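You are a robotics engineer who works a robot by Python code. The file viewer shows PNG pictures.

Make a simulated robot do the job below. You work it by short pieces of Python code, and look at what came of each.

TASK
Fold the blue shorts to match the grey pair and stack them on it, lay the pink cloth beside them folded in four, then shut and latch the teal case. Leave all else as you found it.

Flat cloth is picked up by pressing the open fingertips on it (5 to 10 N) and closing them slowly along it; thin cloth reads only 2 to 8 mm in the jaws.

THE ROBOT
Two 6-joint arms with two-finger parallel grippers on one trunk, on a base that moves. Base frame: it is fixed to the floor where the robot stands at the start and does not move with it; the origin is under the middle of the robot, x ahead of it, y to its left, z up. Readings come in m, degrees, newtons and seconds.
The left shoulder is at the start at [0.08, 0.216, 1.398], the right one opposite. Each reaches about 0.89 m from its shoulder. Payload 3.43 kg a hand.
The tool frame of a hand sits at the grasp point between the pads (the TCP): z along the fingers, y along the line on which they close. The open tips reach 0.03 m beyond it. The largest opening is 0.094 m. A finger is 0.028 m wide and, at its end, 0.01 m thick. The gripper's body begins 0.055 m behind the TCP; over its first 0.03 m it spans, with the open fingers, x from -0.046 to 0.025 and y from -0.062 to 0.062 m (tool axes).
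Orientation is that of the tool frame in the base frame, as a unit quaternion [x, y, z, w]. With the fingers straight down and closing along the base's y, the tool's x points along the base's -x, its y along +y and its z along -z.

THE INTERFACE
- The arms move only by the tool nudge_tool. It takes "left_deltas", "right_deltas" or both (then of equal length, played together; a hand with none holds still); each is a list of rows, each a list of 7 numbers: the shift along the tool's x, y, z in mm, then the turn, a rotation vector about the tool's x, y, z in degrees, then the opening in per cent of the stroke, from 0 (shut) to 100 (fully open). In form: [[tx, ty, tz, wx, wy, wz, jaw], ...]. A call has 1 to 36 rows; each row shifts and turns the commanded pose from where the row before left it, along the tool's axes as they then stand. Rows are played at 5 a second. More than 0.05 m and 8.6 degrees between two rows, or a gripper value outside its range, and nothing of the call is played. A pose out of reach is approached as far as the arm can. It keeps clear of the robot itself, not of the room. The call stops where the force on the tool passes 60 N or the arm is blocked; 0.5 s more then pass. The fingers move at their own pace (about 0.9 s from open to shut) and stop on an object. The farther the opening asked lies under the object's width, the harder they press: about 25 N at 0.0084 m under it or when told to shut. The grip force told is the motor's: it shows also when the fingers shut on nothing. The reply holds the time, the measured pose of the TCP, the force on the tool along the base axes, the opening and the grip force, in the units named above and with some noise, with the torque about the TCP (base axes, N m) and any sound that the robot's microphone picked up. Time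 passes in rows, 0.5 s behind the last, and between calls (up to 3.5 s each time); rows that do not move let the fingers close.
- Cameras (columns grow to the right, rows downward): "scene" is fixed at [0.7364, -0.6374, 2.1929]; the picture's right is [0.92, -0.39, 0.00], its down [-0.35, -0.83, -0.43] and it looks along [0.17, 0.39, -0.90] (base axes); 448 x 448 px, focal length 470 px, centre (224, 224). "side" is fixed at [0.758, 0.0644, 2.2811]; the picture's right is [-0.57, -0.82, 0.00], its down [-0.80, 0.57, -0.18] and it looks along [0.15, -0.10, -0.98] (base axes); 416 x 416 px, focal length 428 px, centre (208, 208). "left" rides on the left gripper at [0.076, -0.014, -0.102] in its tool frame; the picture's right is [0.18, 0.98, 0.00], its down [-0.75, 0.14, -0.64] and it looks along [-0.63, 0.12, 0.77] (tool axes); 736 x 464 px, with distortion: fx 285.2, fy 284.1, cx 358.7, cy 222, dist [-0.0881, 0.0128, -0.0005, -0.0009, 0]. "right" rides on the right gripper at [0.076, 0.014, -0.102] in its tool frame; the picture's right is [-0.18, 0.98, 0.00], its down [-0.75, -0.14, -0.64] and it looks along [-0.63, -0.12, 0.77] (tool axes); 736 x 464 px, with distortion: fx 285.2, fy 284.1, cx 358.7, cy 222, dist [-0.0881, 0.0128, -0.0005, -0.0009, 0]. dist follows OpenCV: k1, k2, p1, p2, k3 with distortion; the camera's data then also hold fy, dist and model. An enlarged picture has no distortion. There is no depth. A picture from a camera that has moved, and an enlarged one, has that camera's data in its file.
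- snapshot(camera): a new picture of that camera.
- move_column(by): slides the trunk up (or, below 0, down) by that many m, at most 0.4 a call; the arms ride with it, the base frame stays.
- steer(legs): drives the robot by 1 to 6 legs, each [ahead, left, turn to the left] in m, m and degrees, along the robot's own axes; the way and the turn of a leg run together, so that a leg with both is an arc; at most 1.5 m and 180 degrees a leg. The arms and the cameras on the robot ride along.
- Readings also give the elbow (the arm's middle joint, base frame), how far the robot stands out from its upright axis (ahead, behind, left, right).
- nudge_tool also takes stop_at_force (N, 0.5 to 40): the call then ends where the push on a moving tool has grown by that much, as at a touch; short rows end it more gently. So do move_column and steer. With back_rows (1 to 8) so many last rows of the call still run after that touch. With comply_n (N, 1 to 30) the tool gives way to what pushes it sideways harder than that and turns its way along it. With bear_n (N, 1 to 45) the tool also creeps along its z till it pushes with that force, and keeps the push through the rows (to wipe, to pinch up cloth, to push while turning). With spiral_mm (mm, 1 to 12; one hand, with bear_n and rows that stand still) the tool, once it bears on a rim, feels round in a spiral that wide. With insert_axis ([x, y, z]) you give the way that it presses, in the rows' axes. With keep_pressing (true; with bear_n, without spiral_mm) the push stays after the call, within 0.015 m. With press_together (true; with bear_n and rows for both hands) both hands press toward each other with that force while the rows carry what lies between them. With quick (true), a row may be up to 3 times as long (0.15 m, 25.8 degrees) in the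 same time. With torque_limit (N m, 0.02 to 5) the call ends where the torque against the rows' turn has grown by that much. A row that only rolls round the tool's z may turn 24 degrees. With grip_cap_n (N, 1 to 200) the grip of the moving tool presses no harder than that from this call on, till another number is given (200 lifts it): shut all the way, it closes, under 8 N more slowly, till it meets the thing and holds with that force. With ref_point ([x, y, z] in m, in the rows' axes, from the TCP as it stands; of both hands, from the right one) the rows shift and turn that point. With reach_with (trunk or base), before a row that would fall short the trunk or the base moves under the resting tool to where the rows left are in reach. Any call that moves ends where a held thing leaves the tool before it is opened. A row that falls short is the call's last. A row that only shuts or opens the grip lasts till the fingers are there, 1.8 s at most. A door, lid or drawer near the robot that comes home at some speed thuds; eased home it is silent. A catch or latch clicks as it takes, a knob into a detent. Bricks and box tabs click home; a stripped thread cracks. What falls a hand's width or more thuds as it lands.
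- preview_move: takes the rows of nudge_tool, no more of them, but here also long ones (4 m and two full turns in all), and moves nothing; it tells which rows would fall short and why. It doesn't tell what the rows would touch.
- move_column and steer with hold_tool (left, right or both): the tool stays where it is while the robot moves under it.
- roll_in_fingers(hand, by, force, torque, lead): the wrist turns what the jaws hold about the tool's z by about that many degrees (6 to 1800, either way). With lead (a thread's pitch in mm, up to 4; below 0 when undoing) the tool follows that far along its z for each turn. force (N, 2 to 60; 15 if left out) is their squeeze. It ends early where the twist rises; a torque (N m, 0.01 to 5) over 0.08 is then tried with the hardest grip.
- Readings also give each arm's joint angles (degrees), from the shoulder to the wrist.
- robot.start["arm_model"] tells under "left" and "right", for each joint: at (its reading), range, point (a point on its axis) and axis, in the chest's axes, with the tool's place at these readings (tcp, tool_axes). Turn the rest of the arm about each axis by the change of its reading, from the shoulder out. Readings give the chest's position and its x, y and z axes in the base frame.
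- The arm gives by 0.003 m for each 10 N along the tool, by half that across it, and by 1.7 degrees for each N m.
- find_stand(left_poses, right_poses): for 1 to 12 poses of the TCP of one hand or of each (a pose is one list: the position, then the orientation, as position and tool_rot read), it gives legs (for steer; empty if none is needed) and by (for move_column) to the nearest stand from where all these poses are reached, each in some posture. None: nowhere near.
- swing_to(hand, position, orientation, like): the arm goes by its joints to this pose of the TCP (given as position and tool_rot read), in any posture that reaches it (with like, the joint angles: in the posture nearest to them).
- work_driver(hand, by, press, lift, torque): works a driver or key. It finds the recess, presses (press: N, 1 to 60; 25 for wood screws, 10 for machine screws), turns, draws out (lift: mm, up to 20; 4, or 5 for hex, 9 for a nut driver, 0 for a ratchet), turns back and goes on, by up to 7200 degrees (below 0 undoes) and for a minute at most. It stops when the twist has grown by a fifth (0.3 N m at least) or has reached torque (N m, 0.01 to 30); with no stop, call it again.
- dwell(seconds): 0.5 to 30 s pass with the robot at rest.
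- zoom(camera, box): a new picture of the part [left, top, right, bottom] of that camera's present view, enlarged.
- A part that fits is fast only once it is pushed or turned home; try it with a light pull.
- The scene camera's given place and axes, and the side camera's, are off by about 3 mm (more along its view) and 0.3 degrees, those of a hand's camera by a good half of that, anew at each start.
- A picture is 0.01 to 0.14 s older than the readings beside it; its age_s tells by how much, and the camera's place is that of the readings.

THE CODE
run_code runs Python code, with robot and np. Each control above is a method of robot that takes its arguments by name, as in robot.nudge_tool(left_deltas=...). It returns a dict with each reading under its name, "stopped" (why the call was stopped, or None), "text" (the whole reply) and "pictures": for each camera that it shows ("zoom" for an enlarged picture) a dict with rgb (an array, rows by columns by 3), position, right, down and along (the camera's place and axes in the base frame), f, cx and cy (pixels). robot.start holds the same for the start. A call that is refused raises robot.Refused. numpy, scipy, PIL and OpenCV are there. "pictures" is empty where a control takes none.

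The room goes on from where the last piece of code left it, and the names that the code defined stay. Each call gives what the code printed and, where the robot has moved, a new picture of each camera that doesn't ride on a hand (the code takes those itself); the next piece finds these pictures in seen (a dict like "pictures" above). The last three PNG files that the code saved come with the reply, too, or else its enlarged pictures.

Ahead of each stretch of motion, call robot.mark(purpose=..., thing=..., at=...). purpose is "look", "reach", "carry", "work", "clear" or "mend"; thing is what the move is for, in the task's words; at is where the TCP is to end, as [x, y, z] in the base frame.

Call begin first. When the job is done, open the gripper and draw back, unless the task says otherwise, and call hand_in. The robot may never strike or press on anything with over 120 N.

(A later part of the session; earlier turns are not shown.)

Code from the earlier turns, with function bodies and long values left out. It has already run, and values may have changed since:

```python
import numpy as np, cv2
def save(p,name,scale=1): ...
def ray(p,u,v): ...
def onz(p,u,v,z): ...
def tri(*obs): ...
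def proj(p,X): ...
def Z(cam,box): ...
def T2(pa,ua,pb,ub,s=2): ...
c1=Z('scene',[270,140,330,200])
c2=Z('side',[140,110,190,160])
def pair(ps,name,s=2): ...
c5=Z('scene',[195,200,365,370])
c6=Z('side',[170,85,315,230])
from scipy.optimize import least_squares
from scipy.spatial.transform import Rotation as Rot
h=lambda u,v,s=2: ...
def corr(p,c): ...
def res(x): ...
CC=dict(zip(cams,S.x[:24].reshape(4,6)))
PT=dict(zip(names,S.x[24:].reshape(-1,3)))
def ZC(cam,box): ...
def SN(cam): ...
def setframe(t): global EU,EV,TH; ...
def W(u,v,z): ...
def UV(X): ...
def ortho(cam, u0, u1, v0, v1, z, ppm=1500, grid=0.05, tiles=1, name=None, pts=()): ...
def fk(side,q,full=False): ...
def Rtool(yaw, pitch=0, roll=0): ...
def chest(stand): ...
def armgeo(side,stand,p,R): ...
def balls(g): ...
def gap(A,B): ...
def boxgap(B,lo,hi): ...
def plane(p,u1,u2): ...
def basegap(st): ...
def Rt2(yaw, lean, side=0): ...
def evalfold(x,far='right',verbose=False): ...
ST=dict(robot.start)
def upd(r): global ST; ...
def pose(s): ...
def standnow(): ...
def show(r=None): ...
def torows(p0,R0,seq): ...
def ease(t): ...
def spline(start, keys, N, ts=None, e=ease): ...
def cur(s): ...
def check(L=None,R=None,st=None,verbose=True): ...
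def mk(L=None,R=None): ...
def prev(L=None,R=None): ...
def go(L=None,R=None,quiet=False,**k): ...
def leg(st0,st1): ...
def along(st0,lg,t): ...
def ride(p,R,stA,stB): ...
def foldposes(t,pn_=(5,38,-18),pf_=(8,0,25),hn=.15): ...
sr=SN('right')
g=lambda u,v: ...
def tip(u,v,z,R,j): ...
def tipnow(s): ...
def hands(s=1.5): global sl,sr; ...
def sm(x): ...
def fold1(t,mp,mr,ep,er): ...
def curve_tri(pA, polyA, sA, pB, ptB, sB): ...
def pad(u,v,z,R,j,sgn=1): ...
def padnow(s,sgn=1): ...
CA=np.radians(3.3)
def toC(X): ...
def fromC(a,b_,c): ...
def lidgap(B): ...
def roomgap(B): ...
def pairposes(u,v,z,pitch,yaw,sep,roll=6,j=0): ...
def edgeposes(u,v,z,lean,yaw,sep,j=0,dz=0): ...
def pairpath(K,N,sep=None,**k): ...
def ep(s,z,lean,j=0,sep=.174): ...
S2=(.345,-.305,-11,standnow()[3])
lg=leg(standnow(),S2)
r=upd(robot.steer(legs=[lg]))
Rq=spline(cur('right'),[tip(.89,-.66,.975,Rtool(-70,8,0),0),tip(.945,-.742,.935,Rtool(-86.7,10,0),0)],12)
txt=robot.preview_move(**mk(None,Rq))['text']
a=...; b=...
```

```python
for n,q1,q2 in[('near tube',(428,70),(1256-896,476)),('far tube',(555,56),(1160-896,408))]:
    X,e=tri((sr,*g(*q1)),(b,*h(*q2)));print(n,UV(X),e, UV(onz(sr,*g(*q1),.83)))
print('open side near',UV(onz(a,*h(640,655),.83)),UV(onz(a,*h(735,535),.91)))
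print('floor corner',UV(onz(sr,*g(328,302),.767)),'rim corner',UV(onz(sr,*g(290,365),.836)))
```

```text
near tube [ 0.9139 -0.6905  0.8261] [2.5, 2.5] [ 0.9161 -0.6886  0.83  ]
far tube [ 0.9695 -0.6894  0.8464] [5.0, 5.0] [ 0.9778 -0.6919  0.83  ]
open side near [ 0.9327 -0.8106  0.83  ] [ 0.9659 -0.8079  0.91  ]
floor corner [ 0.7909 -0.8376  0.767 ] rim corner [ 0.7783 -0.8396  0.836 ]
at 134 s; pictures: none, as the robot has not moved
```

```python
def rp(u,z,p,j=0,v=None): return tip(u,(-.742-(.95-u)*.058) if v is None else v,z,Rtool(-86.7,p,0),j)
Rq=spline(cur('right'),[rp(.955,.895,17),rp(.955,.870,21),rp(.925,.863,27),rp(.89,.850,28),rp(.862,.827,24),rp(.846,.802,18)],15)
w=check(None,Rq);txt=robot.preview_move(**mk(None,Rq))['text'];print(txt)
if txt.startswith('every'):
    go(None,Rq);hands();print(tipnow('right'))
    a=ZC('scene',[245,240,365,360]);b=ZC('side',[205,90,305,190]);pair([a,b],'p1.png')
```

```text
{'arms': (0.281, 0), 'box': (0.265, 0), 'wall': (0.141, 1), 'fan': (0.168, 11), 'lid': (0.053, 4), 'reachL': (0.353, 14), 'reachR': (0.04, 4), 'wpL': (6.683, 0), 'wpR': (37.648, 0), 'yawL': (90.758, 0), 'yawR': (88.752, 11)}
every row is in reach
left uvz [ 0.782  -0.2552  1.0884] zaxis [ 0.33 -0.08 -0.94] w 0.0568 grip 0.0 F [ 2.2 -0.1 -1.4] q [-16.1, -1.0, 0.0, 135.6, -4.7, -115.0, 10.4]
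right uvz [ 0.8377 -0.7474  0.8306] zaxis [ 0.31 -0.   -0.95] w 0.0088 grip 24.0 F [2.8 1.  1.1] q [17.8, 16.5, 0.0, 64.7, 9.5, -65.2, 55.3]
t 137.5 stand [  0.345  -0.306 -10.9     1.448] out [0.6, 0.36, 0.35, 0.4]
  > right joints allow a turn about the tool's z of: [110.0, -220.0]
[ 0.8471 -0.7475  0.8021]
at 137 s; pictures: scene, side, sl.png, sr.png, p1.png
```

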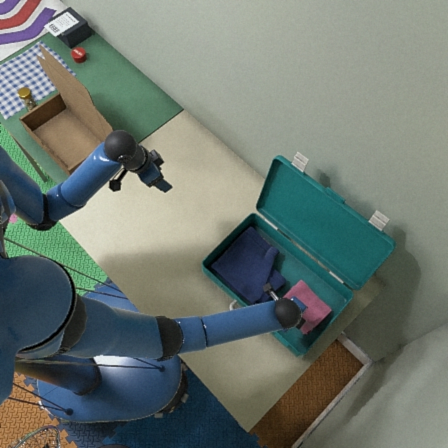

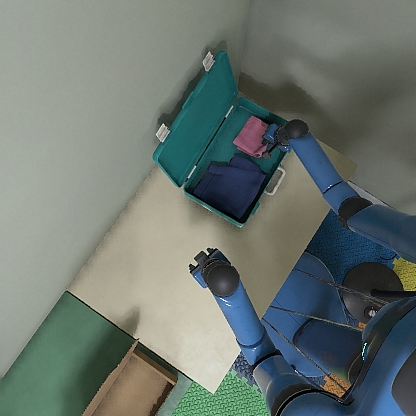

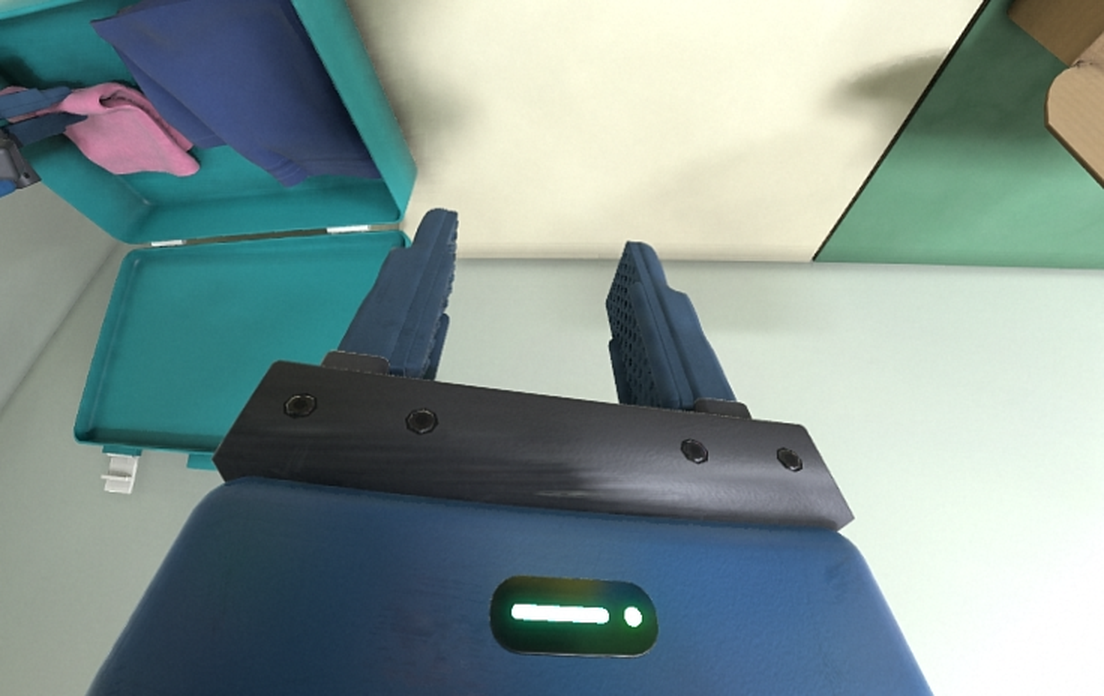

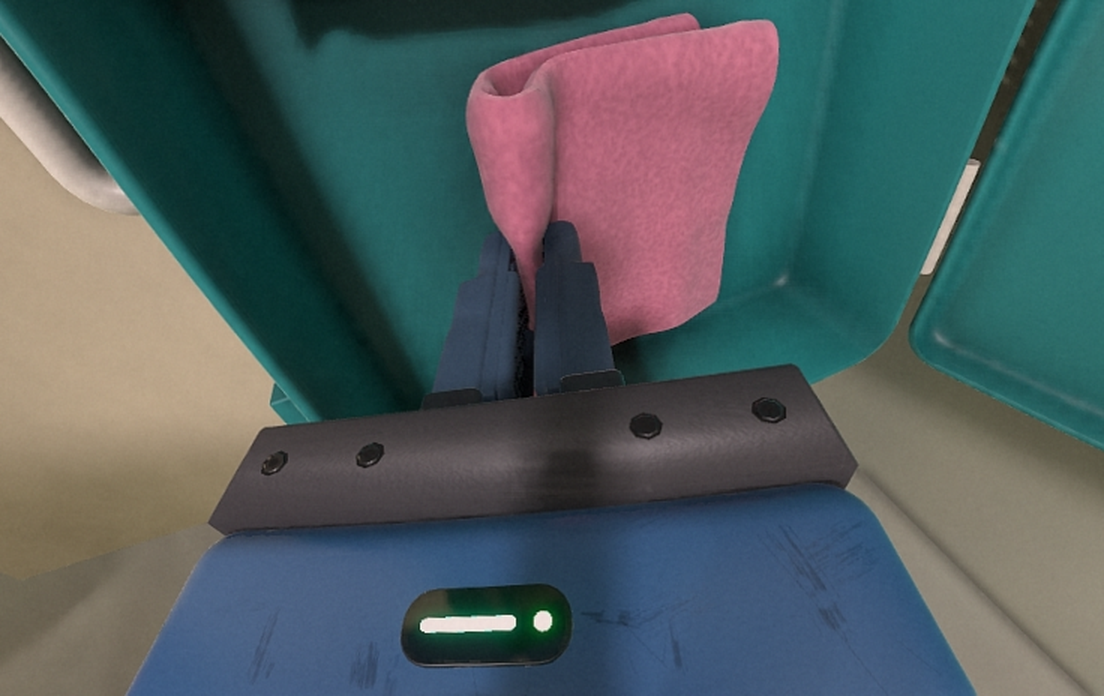

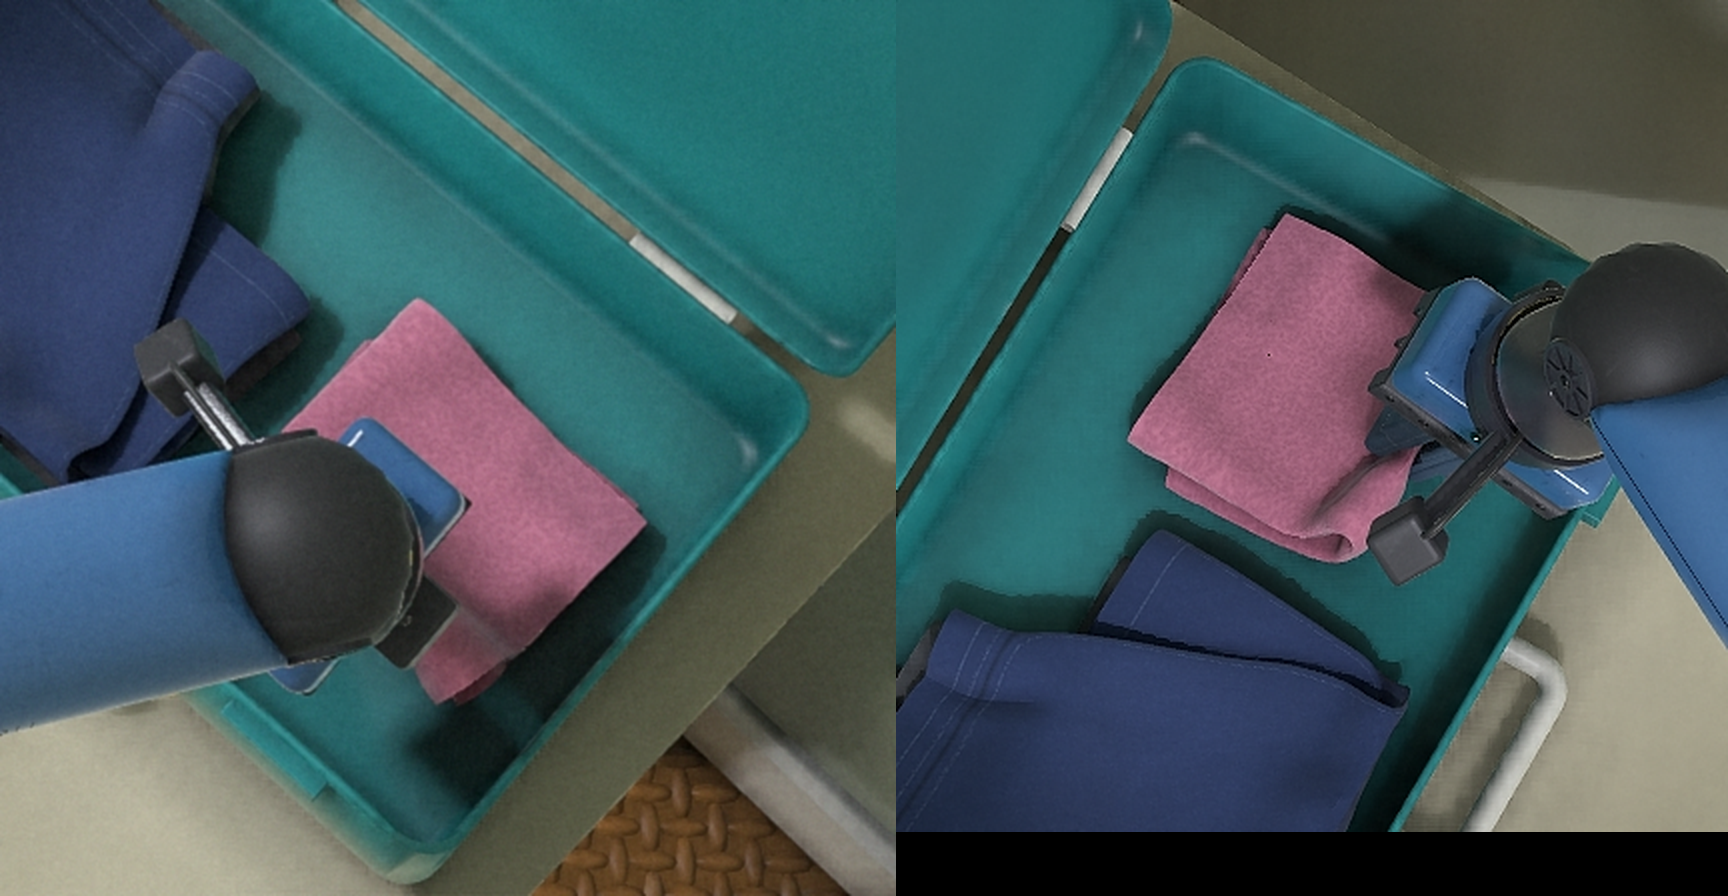

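```python
Rq=spline(cur('right'),[rp(.841,.783,15)],4)
go(None,Rq,quiet=True);print(ST['right_contact_force'])
robot.mark(purpose='clear',thing='pink cloth',at=[float(x) for x in W(.82,-.749,.91)])
Rq=spline(cur('right'),[rp(.828,.786,9,36),rp(.820,.81,6,38),rp(.83,.88,8,38)],10,ts=[0,.4,.62,1],e=lambda t:t)
Rq=[(p,R,max(j,30)) for p,R,j in Rq]
go(None,Rq);hands()
a=ZC('scene',[245,240,365,360]);b=ZC('side',[205,90,305,190]);pair([a,b],'p1.png')
```

```text
[0.2, 1.0, 3.5]
left uvz [ 0.7819 -0.2549  1.0884] zaxis [ 0.33 -0.08 -0.94] w 0.0568 grip 0.0 F [ 2.2  0.  -1.4] q [-16.1, -1.0, 0.0, 135.6, -4.7, -115.0, 10.4]
right uvz [ 0.826  -0.7477  0.91  ] zaxis [ 0.13 -0.   -0.99] w 0.034 grip 0.1 F [0.4 0.4 1. ] q [16.3, 18.4, 0.0, 77.9, 3.3, -89.3, 60.1]
t 141.0 stand [  0.345  -0.306 -10.9     1.448] out [0.6, 0.36, 0.35, 0.4]
  > right joints allow a turn about the tool's z of: [110.0, -230.0]
at 141 s; pictures: scene, side, sl.png, sr.png, p1.png
```

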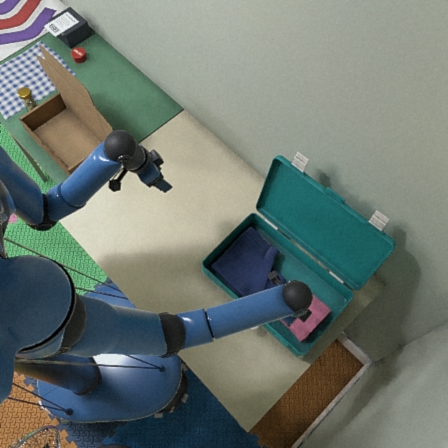

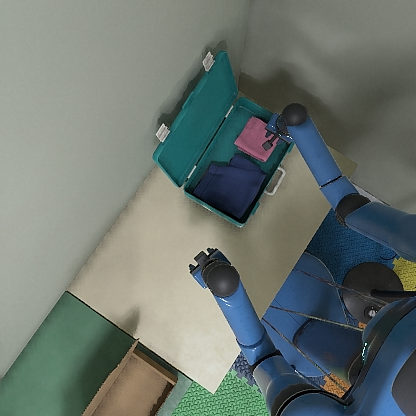

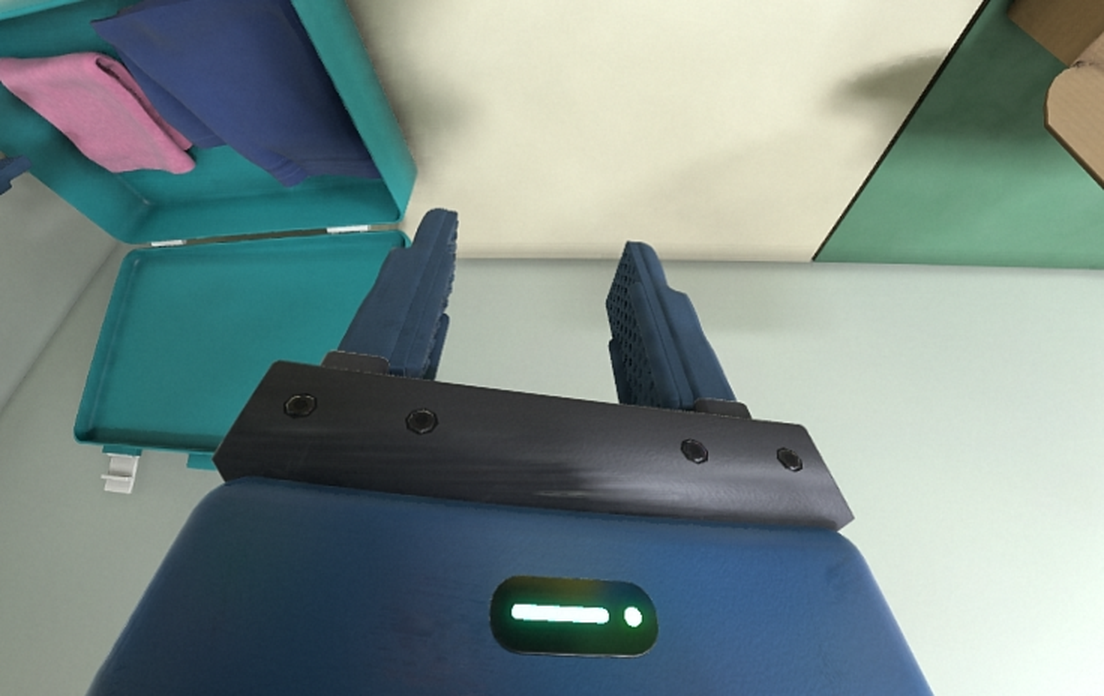

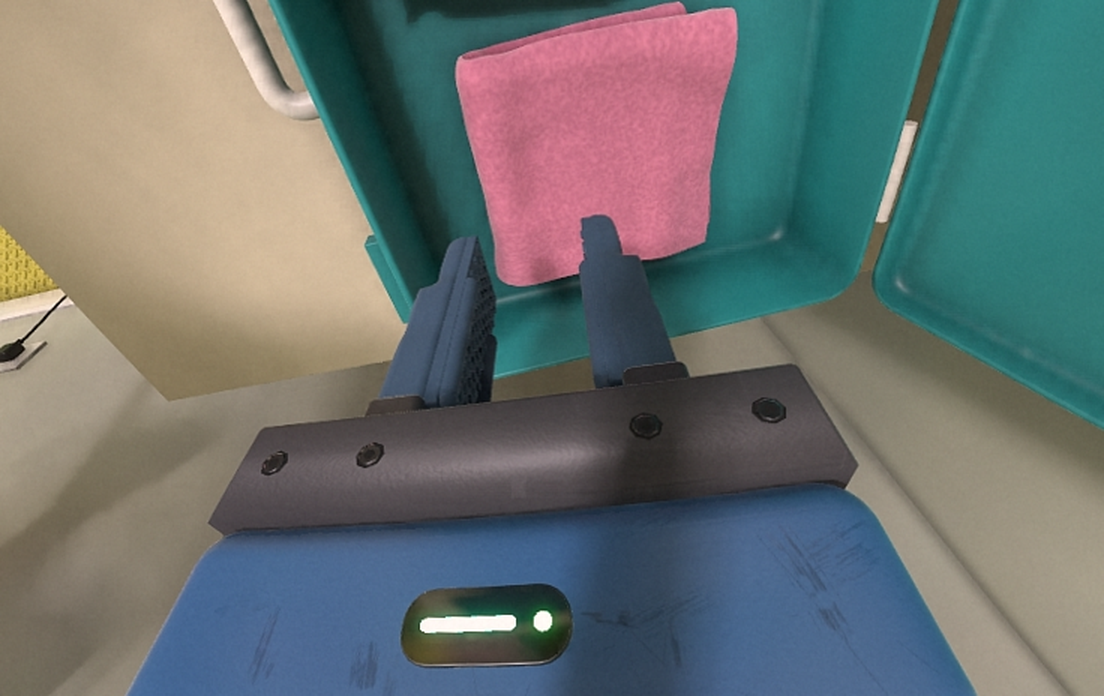

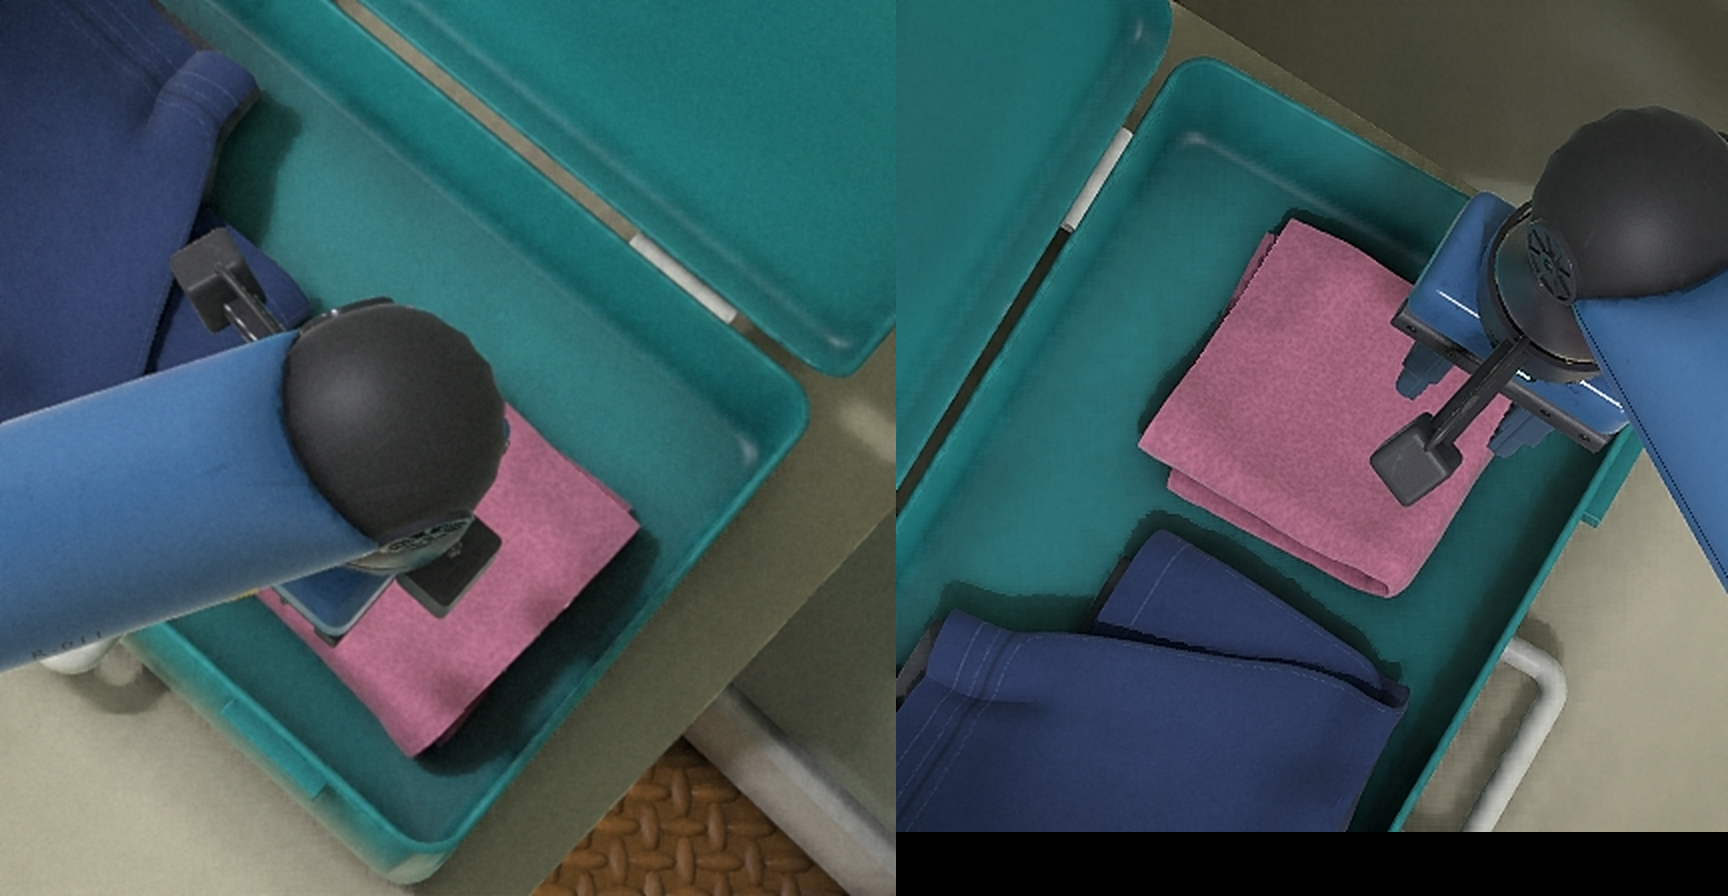

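```python
a=ZC('scene',[312,172,362,222]);b=ZC('side',[165,78,210,123]);pair([a,b],'p1.png')
a2=ZC('scene',[200,265,250,315]);b2=ZC('side',[235,180,280,225]);pair([a2,b2],'p2.png')
```

```text
at 141 s; pictures: p1.png, p2.png
```

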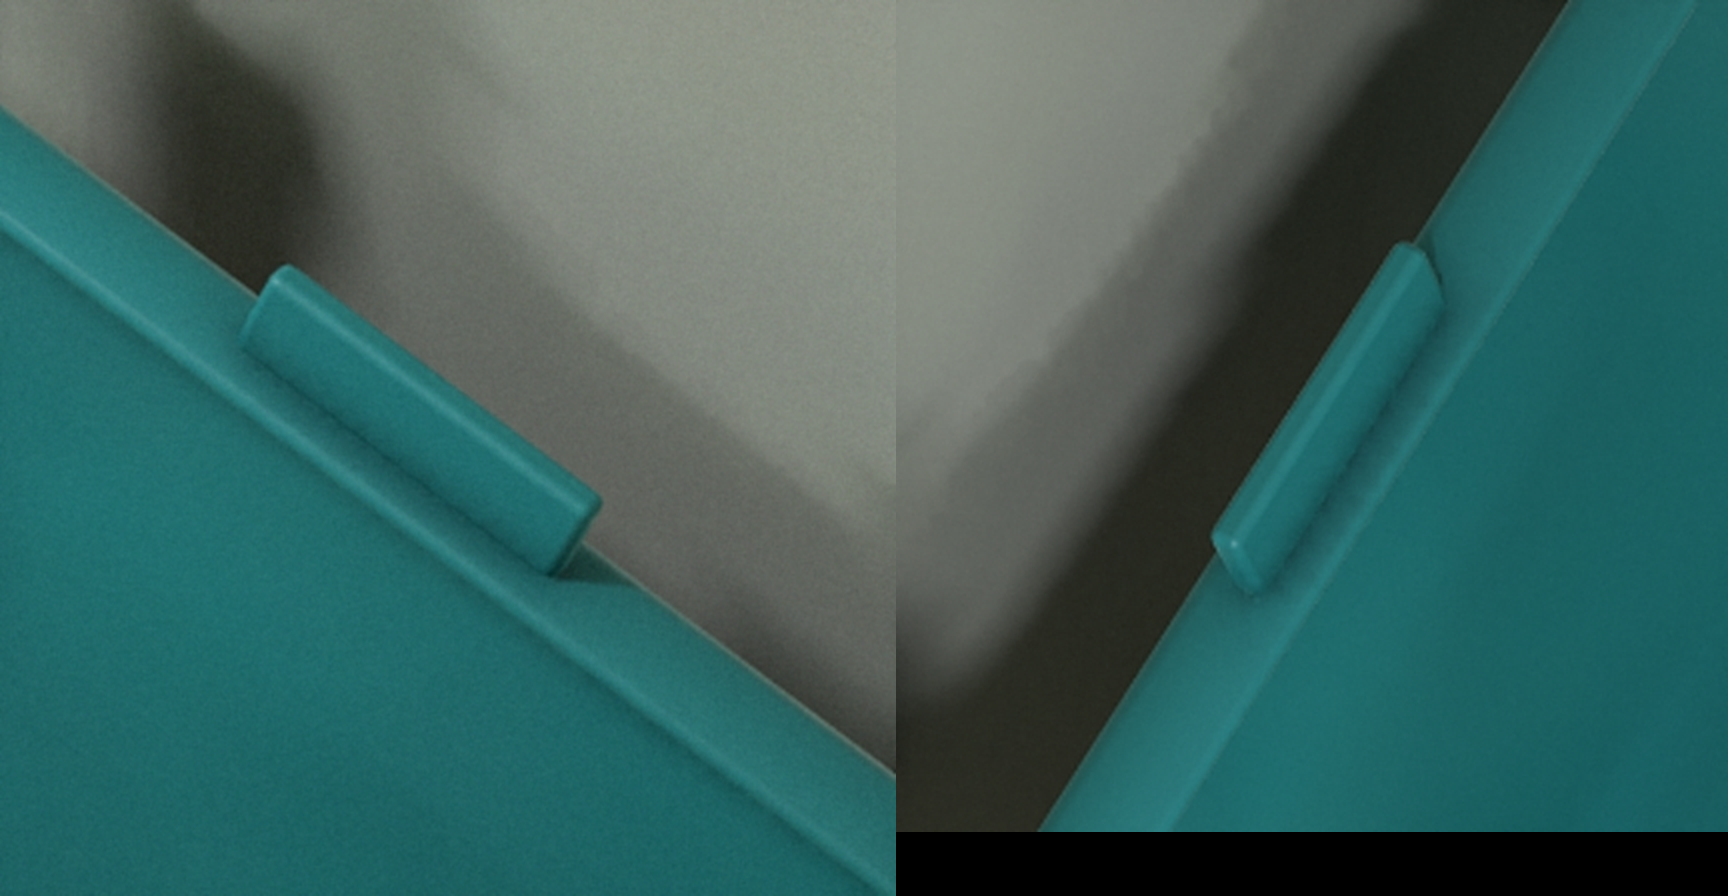

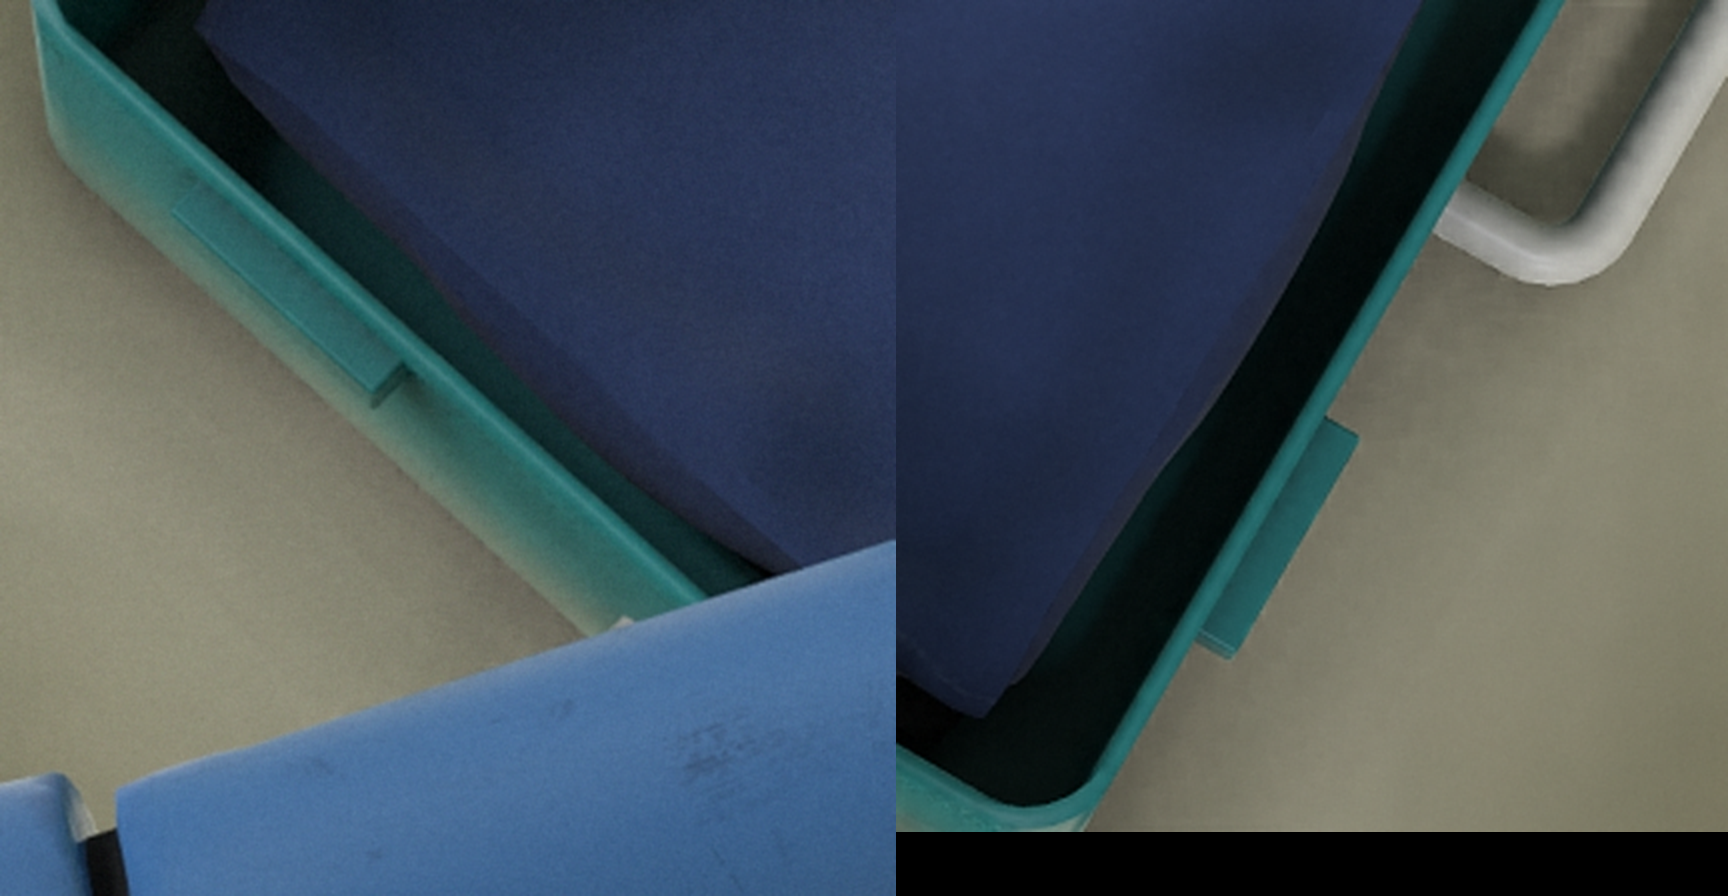

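```python
def rep(n,X):
    c=toC(X);print(n,UV(X),'case',c,'r %.4f ang %.1f'%(np.hypot(c[0],c[2]),np.degrees(np.arctan2(c[2],-c[0]))))
for n,q1,q2 in[('tab top inner L',(277,280),(1232,545)),('tab top inner R',(590,512),(1420,255)),('tab top outer L',(287,265),(1213,538)),('tab top outer R',(602,498),(1405,243)),('tab base inner L',(241,345),(1252,594)),('tab base inner R',(550,574),(1443,305))]:
    X,e=tri((a,*h(*q1)),(b,*h(q2[0]-896,q2[1])));rep(n+str(e),X)
for n,q1,q2 in[('catch top L',(172,212),(1232,655)),('catch top R',(372,393),(1358,437))]:
    X,e=tri((a2,*h(*q1)),(b2,*h(q2[0]-896,q2[1])));rep(n+str(e),X)
for n in('h1a','h1b','h2a','h2b','lat1a','lat1b','lat2a','lat2b','lat1ha','lat2hb','cat1b','cat2b'):rep(n,PT[n])
cs,cd=corr(c1,CC['scene']),corr(c2,CC['side'])
for n,q1,q2 in[('hook tip a',(360,258),(1229,470)),('hook tip b',(530,380),(1353,290)),('hook root a',(388,236),(1203,456)),('plate root a',(343,330),(1249,522)),('boss base',(497,522),(1431,352))]:
    X,e=tri((cs,*h(*q1)),(cd,*h(q2[0]-896,q2[1])));rep(n+str(e),X)
```

```text
tab top inner L[0.1, 0.1] [ 1.0844 -0.5984  1.0919] case [0.0792 0.029  0.2539] r 0.2660 ang 107.3
tab top inner R[0.5, 0.5] [ 1.0875 -0.6562  1.0923] case [ 0.0789 -0.0288  0.2543] r 0.2663 ang 107.2
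tab top outer L[0.1, 0.1] [ 1.0876 -0.5978  1.0917] case [0.0825 0.0295 0.2537] r 0.2668 ang 108.0
tab top outer R[0.3, 0.3] [ 1.0902 -0.6561  1.0932] case [ 0.0817 -0.0289  0.2552] r 0.2679 ang 107.7
tab base inner L[0.2, 0.2] [ 1.0815 -0.5984  1.0758] case [0.0763 0.0293 0.2378] r 0.2497 ang 107.8
tab base inner R[0.2, 0.2] [ 1.0835 -0.6563  1.078 ] case [ 0.075  -0.0286  0.24  ] r 0.2515 ang 107.4
catch top L[0.4, 0.4] [ 0.7395 -0.4928  0.8285] case [-0.259   0.1544 -0.0095] r 0.2592 ang -2.1
catch top R[0.0, 0.0] [ 0.7419 -0.54    0.8305] case [-0.2593  0.1071 -0.0075] r 0.2594 ang -1.6
h1a [ 0.998  -0.4772  0.8381] case [-0.0001  0.1551  0.0001] r 0.0001 ang 32.1
h1b [ 1.0009 -0.5271  0.8385] case [-0.0001  0.1051  0.0005] r 0.0005 ang 81.6
h2a [ 1.0138 -0.7363  0.8329] case [ 0.0008 -0.1045 -0.0051] r 0.0051 ang -98.6
h2b [ 1.0158 -0.7861  0.838 ] case [-0.     -0.1543  0.    ] r 0.0000 ang 20.0
lat1a [ 1.093  -0.4772  1.1241] case [0.0947 0.1496 0.2861] r 0.3013 ang 108.3
lat1b [ 1.0946 -0.5161  1.1256] case [0.0941 0.1106 0.2876] r 0.3026 ang 108.1
lat2a [ 1.1075 -0.7365  1.1244] case [ 0.0943 -0.1101  0.2864] r 0.3015 ang 108.2
lat2b [ 1.1087 -0.775   1.1261] case [ 0.0933 -0.1486  0.2881] r 0.3028 ang 107.9
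lat1ha [ 1.074  -0.478   1.0868] case [0.0757 0.1499 0.2488] r 0.2601 ang 106.9
lat2hb [ 1.0909 -0.777   1.0868] case [ 0.0754 -0.1496  0.2488] r 0.2600 ang 106.9
cat1b [ 0.7421 -0.5401  0.8294] case [-0.2592  0.107  -0.0086] r 0.2593 ang -1.9
cat2b [ 0.7574 -0.7994  0.8309] case [-0.2588 -0.1527 -0.0071] r 0.2589 ang -1.6
hook tip a[0.4, 0.4] [ 1.0808 -0.4779  1.1102] case [0.0825 0.1496 0.2722] r 0.2845 ang 106.9
hook tip b[0.5, 0.5] [ 1.0823 -0.5168  1.1111] case [0.0818 0.1106 0.2731] r 0.2851 ang 106.7
hook root a[0.6, 0.6] [ 1.0869 -0.4779  1.1103] case [0.0886 0.1492 0.2723] r 0.2863 ang 108.0
plate root a[0.2, 0.2] [ 1.0801 -0.4778  1.0861] case [0.0819 0.1497 0.2481] r 0.2613 ang 108.3
boss base[0.4, 0.4] [ 1.0735 -0.5233  1.0795] case [0.0727 0.1047 0.2415] r 0.2522 ang 106.7
at 141 s; pictures: none, as the robot has not moved
```

```python
X,e=tri((corr(c5,CC['scene']),*h(192,570)),(corr(c6,CC['side']),*h(1478-896,622)));rep('handle corner'+str(e),X)
def Rcase(pitch,yaw=-90,roll=0):
    return Rot.from_euler('z',CA).as_matrix()@Rtool(yaw,pitch,roll)
def lidpose(th,pitch,r,n,j,sgn=1,vv=0.):
    # th: polar angle of the tab; (r,n): place of the far (+1) or near (-1) pad's tip edge in the tab's frame
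    a_=np.radians(th);er=np.array([-np.cos(a_),np.sin(a_)]);en=np.array([np.sin(a_),np.cos(a_)]);q=r*er+n*en
    R=Rcase(pitch);return (fromC(q[0],vv,q[1])-R@np.array([0,sgn*j*.00047,.03]),R,j)
pre=lidpose(107.5,20,.283,.020,34)
Rq=spline(cur('right'),[tip(.90,-.70,1.03,Rcase(17),36),tip(1.02,-.64,1.125,Rcase(21),34),pre],16)
print(UV(pre[0]+pre[1][:,2]*.03));check(None,Rq);prev(None,Rq)
arc=[lidpose(th,max(90-th-5*(th<40),6),.256,.007,15) for th in np.linspace(90,2,23)]
check(None,arc)
full=Rq+arc[::2]
print(robot.preview_move(**mk(None,full))['text'])
```

```text
handle corner[0.8, 0.8] [ 0.7278 -0.6022  0.793 ] case [-0.277   0.0458 -0.045 ] r 0.2806 ang -9.2
[ 1.096  -0.6269  1.0964]
{'arms': (0.23, 12), 'box': (0.265, 0), 'wall': (0.009, 15), 'fan': (0.182, 0), 'lid': (-0.018, 14), 'reachL': (0.353, 15), 'reachR': (0.025, 15), 'wpL': (6.682, 0), 'wpR': (15.607, 8), 'yawL': (90.776, 0), 'yawR': (90.916, 0)}
right_deltas 16 max step 41.1 1.9
every row is in reach
{'arms': (0.22, 9), 'box': (0.265, 0), 'wall': (0.072, 0), 'fan': (0.027, 17), 'lid': (0.039, 0), 'reachL': (0.353, 22), 'reachR': (0.059, 0), 'wpL': (6.682, 0), 'wpR': (10.603, 2), 'yawL': (90.776, 0), 'yawR': (74.743, 22)}
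right hand would fall short: row 26, 27, 28 (row 26: the arm would meet the robot's body; short by 0.014 m and 3.0 degrees; another posture of the arm reaches the last pose; with reach_with the robot looks for a place from which the rows are in reach)
at 141 s; pictures: scene, side
```

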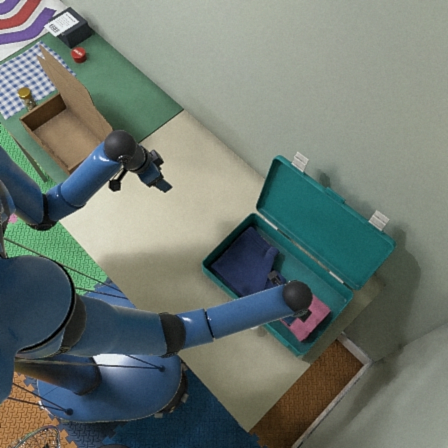

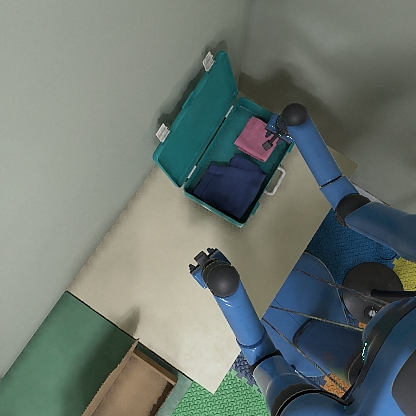

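```python
def ik(side,st,p,R,q0):
    c,Rc=chest(st);pc=Rc.T@(p-c);Rcc=Rc.T@R;idx=[0,1,3,4,5,6]
    def f(x):
        q=np.zeros(7);q[idx]=x;pp,RR=fk(side,q)
        return np.r_[(pp-pc)*1000,np.degrees(Rot.from_matrix(RR.T@Rcc).as_rotvec())*3]
    s=least_squares(f,np.array(q0,float)[idx]);q=np.zeros(7);q[idx]=s.x;return q,np.abs(s.fun).max()
q=ST['right_joint angles'];st=standnow()
for i,(p,R,j) in enumerate(Rq[3::4]+arc):
    q,e=ik('right',st,p,R,q);G=armgeo('right',st,p,R);print(i,np.round(q),round(e,1),UV(G['e']),UV(G['w']))
```

```text
0 [ 14.  19.   0.  89.   5. -97.  63.] 0.0 [ 0.522  -0.5979  1.118 ] [ 0.8061 -0.7305  1.1805]
1 [   8.   28.    0.   93.    7. -105.   71.] 0.0 [ 0.5761 -0.5979  1.1466] [ 0.8504 -0.6901  1.2826]
2 [   0.   45.    0.   75.    5. -100.   77.] 0.0 [ 0.6583 -0.5864  1.2167] [ 0.9462 -0.6424  1.344 ]
3 [ -2.  57.   0.  46.   4. -84.  78.] 0.0 [ 0.7019 -0.5825  1.2809] [ 1.0158 -0.6315  1.3173]
4 [  -1.   50.    0.   62.    1. -106.   78.] 0.0 [ 0.6784 -0.5824  1.2421] [ 0.9825 -0.6334  1.327 ]
5 [  -1.   46.    0.   69.    1. -109.   77.] 0.0 [ 0.666  -0.5822  1.2252] [ 0.9646 -0.6344  1.3268]
6 [  -0.   42.    0.   77.    2. -111.   77.] 0.0 [ 0.6476 -0.5819  1.2035] [ 0.9387 -0.6359  1.3242]
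7 [   0.   37.    0.   86.    3. -111.   77.] 0.0 [ 0.6229 -0.5811  1.179 ] [ 0.905  -0.6379  1.3183]
8 [   1.   31.    0.   94.    5. -110.   76.] 0.0 [ 0.5972 -0.5797  1.1577] [ 0.8718 -0.6398  1.31  ]
9 [   3.   26.    0.  100.    6. -107.   76.] 0.0 [ 0.5701 -0.5775  1.1392] [ 0.8393 -0.6417  1.2994]
10 [   4.   21.    0.  106.    7. -104.   75.] 0.0 [ 0.5416 -0.5742  1.1231] [ 0.8076 -0.6435  1.2865]
11 [   5.   16.    0.  111.    9. -100.   75.] 0.0 [ 0.5117 -0.5696  1.1095] [ 0.7768 -0.6453  1.2715]
12 [  6.  11.   0. 115.  11. -95.  73.] 0.0 [ 0.4807 -0.5635  1.0986] [ 0.7472 -0.647   1.2544]
13 [  8.   5.   0. 118.  13. -90.  72.] 0.0 [ 0.4492 -0.5557  1.0906] [ 0.7188 -0.6486  1.2352]
14 [ 10.   0.   0. 120.  15. -83.  69.] 0.0 [ 0.4181 -0.5463  1.0857] [ 0.6919 -0.6502  1.2141]
15 [ 12.  -5.   0. 121.  18. -76.  66.] 0.0 [ 0.3886 -0.5354  1.0837] [ 0.6665 -0.6516  1.1912]
16 [ 14.  -9.   0. 121.  22. -69.  62.] 0.0 [ 0.3622 -0.5234  1.0843] [ 0.6427 -0.653   1.1665]
17 [ 15. -11.   0. 120.  22. -68.  60.] 0.0 [ 0.3526 -0.5185  1.0851] [ 0.6335 -0.6535  1.1562]
18 [ 17. -15.   0. 119.  28. -61.  55.] 0.0 [ 0.3322 -0.5062  1.0881] [ 0.6123 -0.6548  1.1294]
19 [ 19. -18.   0. 116.  34. -54.  47.] 0.0 [ 0.317  -0.4946  1.0915] [ 0.5929 -0.6559  1.1011]
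20 [ 22. -20.   0. 112.  43. -48.  38.] 0.0 [ 0.3073 -0.4846  1.0947] [ 0.5756 -0.6569  1.0715]
21 [ 24. -21.   0. 108.  53. -44.  26.] 0.0 [ 0.3027 -0.477   1.0968] [ 0.5604 -0.6577  1.0408]
22 [ 26. -22.   0. 102.  66. -41.  12.] 0.0 [ 0.3029 -0.4724  1.0975] [ 0.5474 -0.6585  1.0091]
23 [ 28. -21.   0.  96.  79. -41.  -2.] 0.0 [ 0.3073 -0.4714  1.0967] [ 0.5366 -0.6591  0.9766]
24 [ 30. -20.   0.  88.  91. -42. -16.] 0.0 [ 0.3155 -0.4747  1.0945] [ 0.5281 -0.6596  0.9434]
25 [ 31. -18.   0.  80. 102. -46. -29.] 0.0 [ 0.3273 -0.4828  1.0913] [ 0.5219 -0.66    0.9096]
26 [ 32. -14.   0.  69. 112. -51. -40.] 0.0 [ 0.3435 -0.4964  1.0875] [ 0.5181 -0.6602  0.8756]
at 141 s; pictures: none, as the robot has not moved
```

```python
def trial(dz=0,yaw_side=0,off=5,stB=None,show_=True):
    st=standnow();sB=stB or (*st[:3],st[3]+dz);seq=[]
    for th in list(np.linspace(90,42,5))+list(np.linspace(38,2,10)):
        p,R,j=lidpose(th,max(90-th-off*sm((60-th)/40),6),.256,.007,15)
        t_=p+R[:,2]*.03;R=R@Rot.from_euler('y',yaw_side*sm((70-th)/40),degrees=True).as_matrix();p=t_-R[:,2]*.03
        seq.append((p,R,j))
    w=check(None,seq,sB,False)
    txt=robot.preview_move(**mk(None,[(*ride(p,R,sB,st),j) for p,R,j in seq]))['text']
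    print(dz,yaw_side,off,stB,'fan',w['fan'],'wrist end',UV(seq[-1][0]-seq[-1][1][:,2]*.205),txt[:150])
trial();trial(dz=.03);trial(dz=.058);trial(yaw_side=12);trial(yaw_side=-12);trial(off=20);trial(off=35);trial(dz=.058,off=15)
```

```text
0 0 5 None fan (0.027, 9) wrist end [ 0.5181 -0.6602  0.8756] right hand would fall short: row 11, 12, 13, 14, 15 (row 11: the arm would meet the robot's body; short by 0.015 m and 3.0 degrees; another posture of
0.03 0 5 None fan (0.033, 8) wrist end [ 0.5181 -0.6602  0.8756] right hand would fall short: row 12 (row 12: the arm would meet the robot's body; short by 0.011 m and 2.0 degrees; another posture of the arm reaches
0.058 0 5 None fan (0.042, 8) wrist end [ 0.5181 -0.6602  0.8756] every row is in reach
0 12 5 None fan (0.05, 9) wrist end [ 0.526  -0.7087  0.8749] every row is in reach
0 -12 5 None fan (-0.002, 9) wrist end [ 0.5204 -0.6111  0.8749] every row is in reach
0 0 20 None fan (0.027, 10) wrist end [ 0.5317 -0.6594  0.9354] right hand would fall short: row 13, 14, 15 (row 13: the arm would meet the robot's body; short by 0.006 m and 1.0 degrees; the last pose is in reach 
0 0 35 None fan (0.03, 13) wrist end [ 0.5602 -0.6578  0.9897] every row is in reach
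0.058 0 15 None fan (0.043, 9) wrist end [ 0.5254 -0.6598  0.9159] every row is in reach
at 141 s; pictures: scene, side
```

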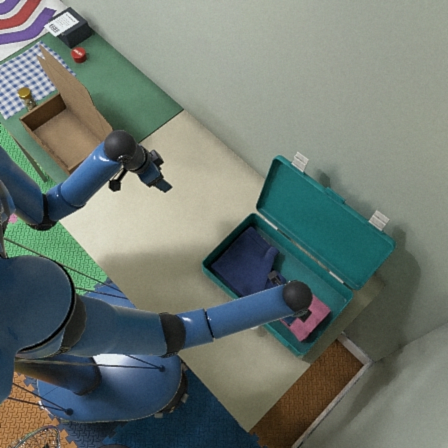

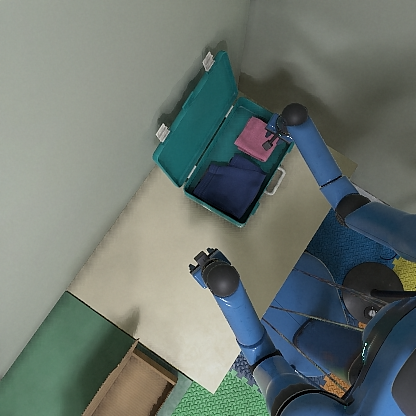

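```python
pre=lidpose(107.5,20,.292,.016,42)
Rq=spline(cur('right'),[tip(.90,-.70,1.03,Rcase(17),40),tip(1.02,-.64,1.128,Rcase(21),42),pre],17)
P=np.array([[toC(p+R@np.array([0,s_*j*.00047,.03]))[[0,2]] for s_ in(1,-1)] for p,R,j in Rq]);print(P[-6:].reshape(6,4))
w=check(None,Rq);txt=robot.preview_move(**mk(None,Rq))['text'];print(txt)
if txt.startswith('every'):
    robot.mark(purpose='reach',thing='teal case',at=[float(x) for x in lidpose(107.5,20,.256,.014,42)[0]])
    go(None,Rq);sr=SN('right');save(sr,'sr.png',1.5)
    r1=Z('right',[240,40,520,260]);save(r1,'r1.png',2)
    ortho('scene',0.72,1.03,-0.87,-0.41,0.795,ppm=2500,grid=0.02,tiles=1,name='o1.png')
```

```text
[[ 0.0188  0.2956 -0.018   0.2817]
 [ 0.0418  0.2963  0.0049  0.2823]
 [ 0.0629  0.2918  0.0259  0.2779]
 [ 0.0808  0.2851  0.0438  0.2714]
 [ 0.0944  0.2785  0.0574  0.2649]
 [ 0.1031  0.2737  0.066   0.2602]]
{'arms': (0.23, 13), 'box': (0.265, 0), 'wall': (0.014, 16), 'fan': (0.182, 0), 'lid': (-0.018, 15), 'reachL': (0.353, 16), 'reachR': (0.032, 16), 'wpL': (6.682, 0), 'wpR': (15.284, 9), 'yawL': (90.776, 0), 'yawR': (90.899, 0)}
every row is in reach
left uvz [ 0.7821 -0.2551  1.0884] zaxis [ 0.33 -0.08 -0.94] w 0.0568 grip 0.1 F [ 2.2  0.  -1.4] q [-16.1, -1.0, 0.0, 135.6, -4.7, -115.0, 10.4]
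right uvz [ 1.0797 -0.6283  1.1338] zaxis [ 0.35  0.02 -0.94] w 0.04 grip 0.0 F [1.1 0.6 1.6] q [-1.8, 55.4, 0.0, 50.8, 4.4, -86.3, 78.2]
t 144.9 stand [  0.345  -0.306 -10.9     1.448] out [0.82, 0.36, 0.35, 0.35]
  > right joints allow a turn about the tool's z of: [90.0, -250.0]
at 145 s; pictures: scene, side, sr.png, r1.png, o1.png
```

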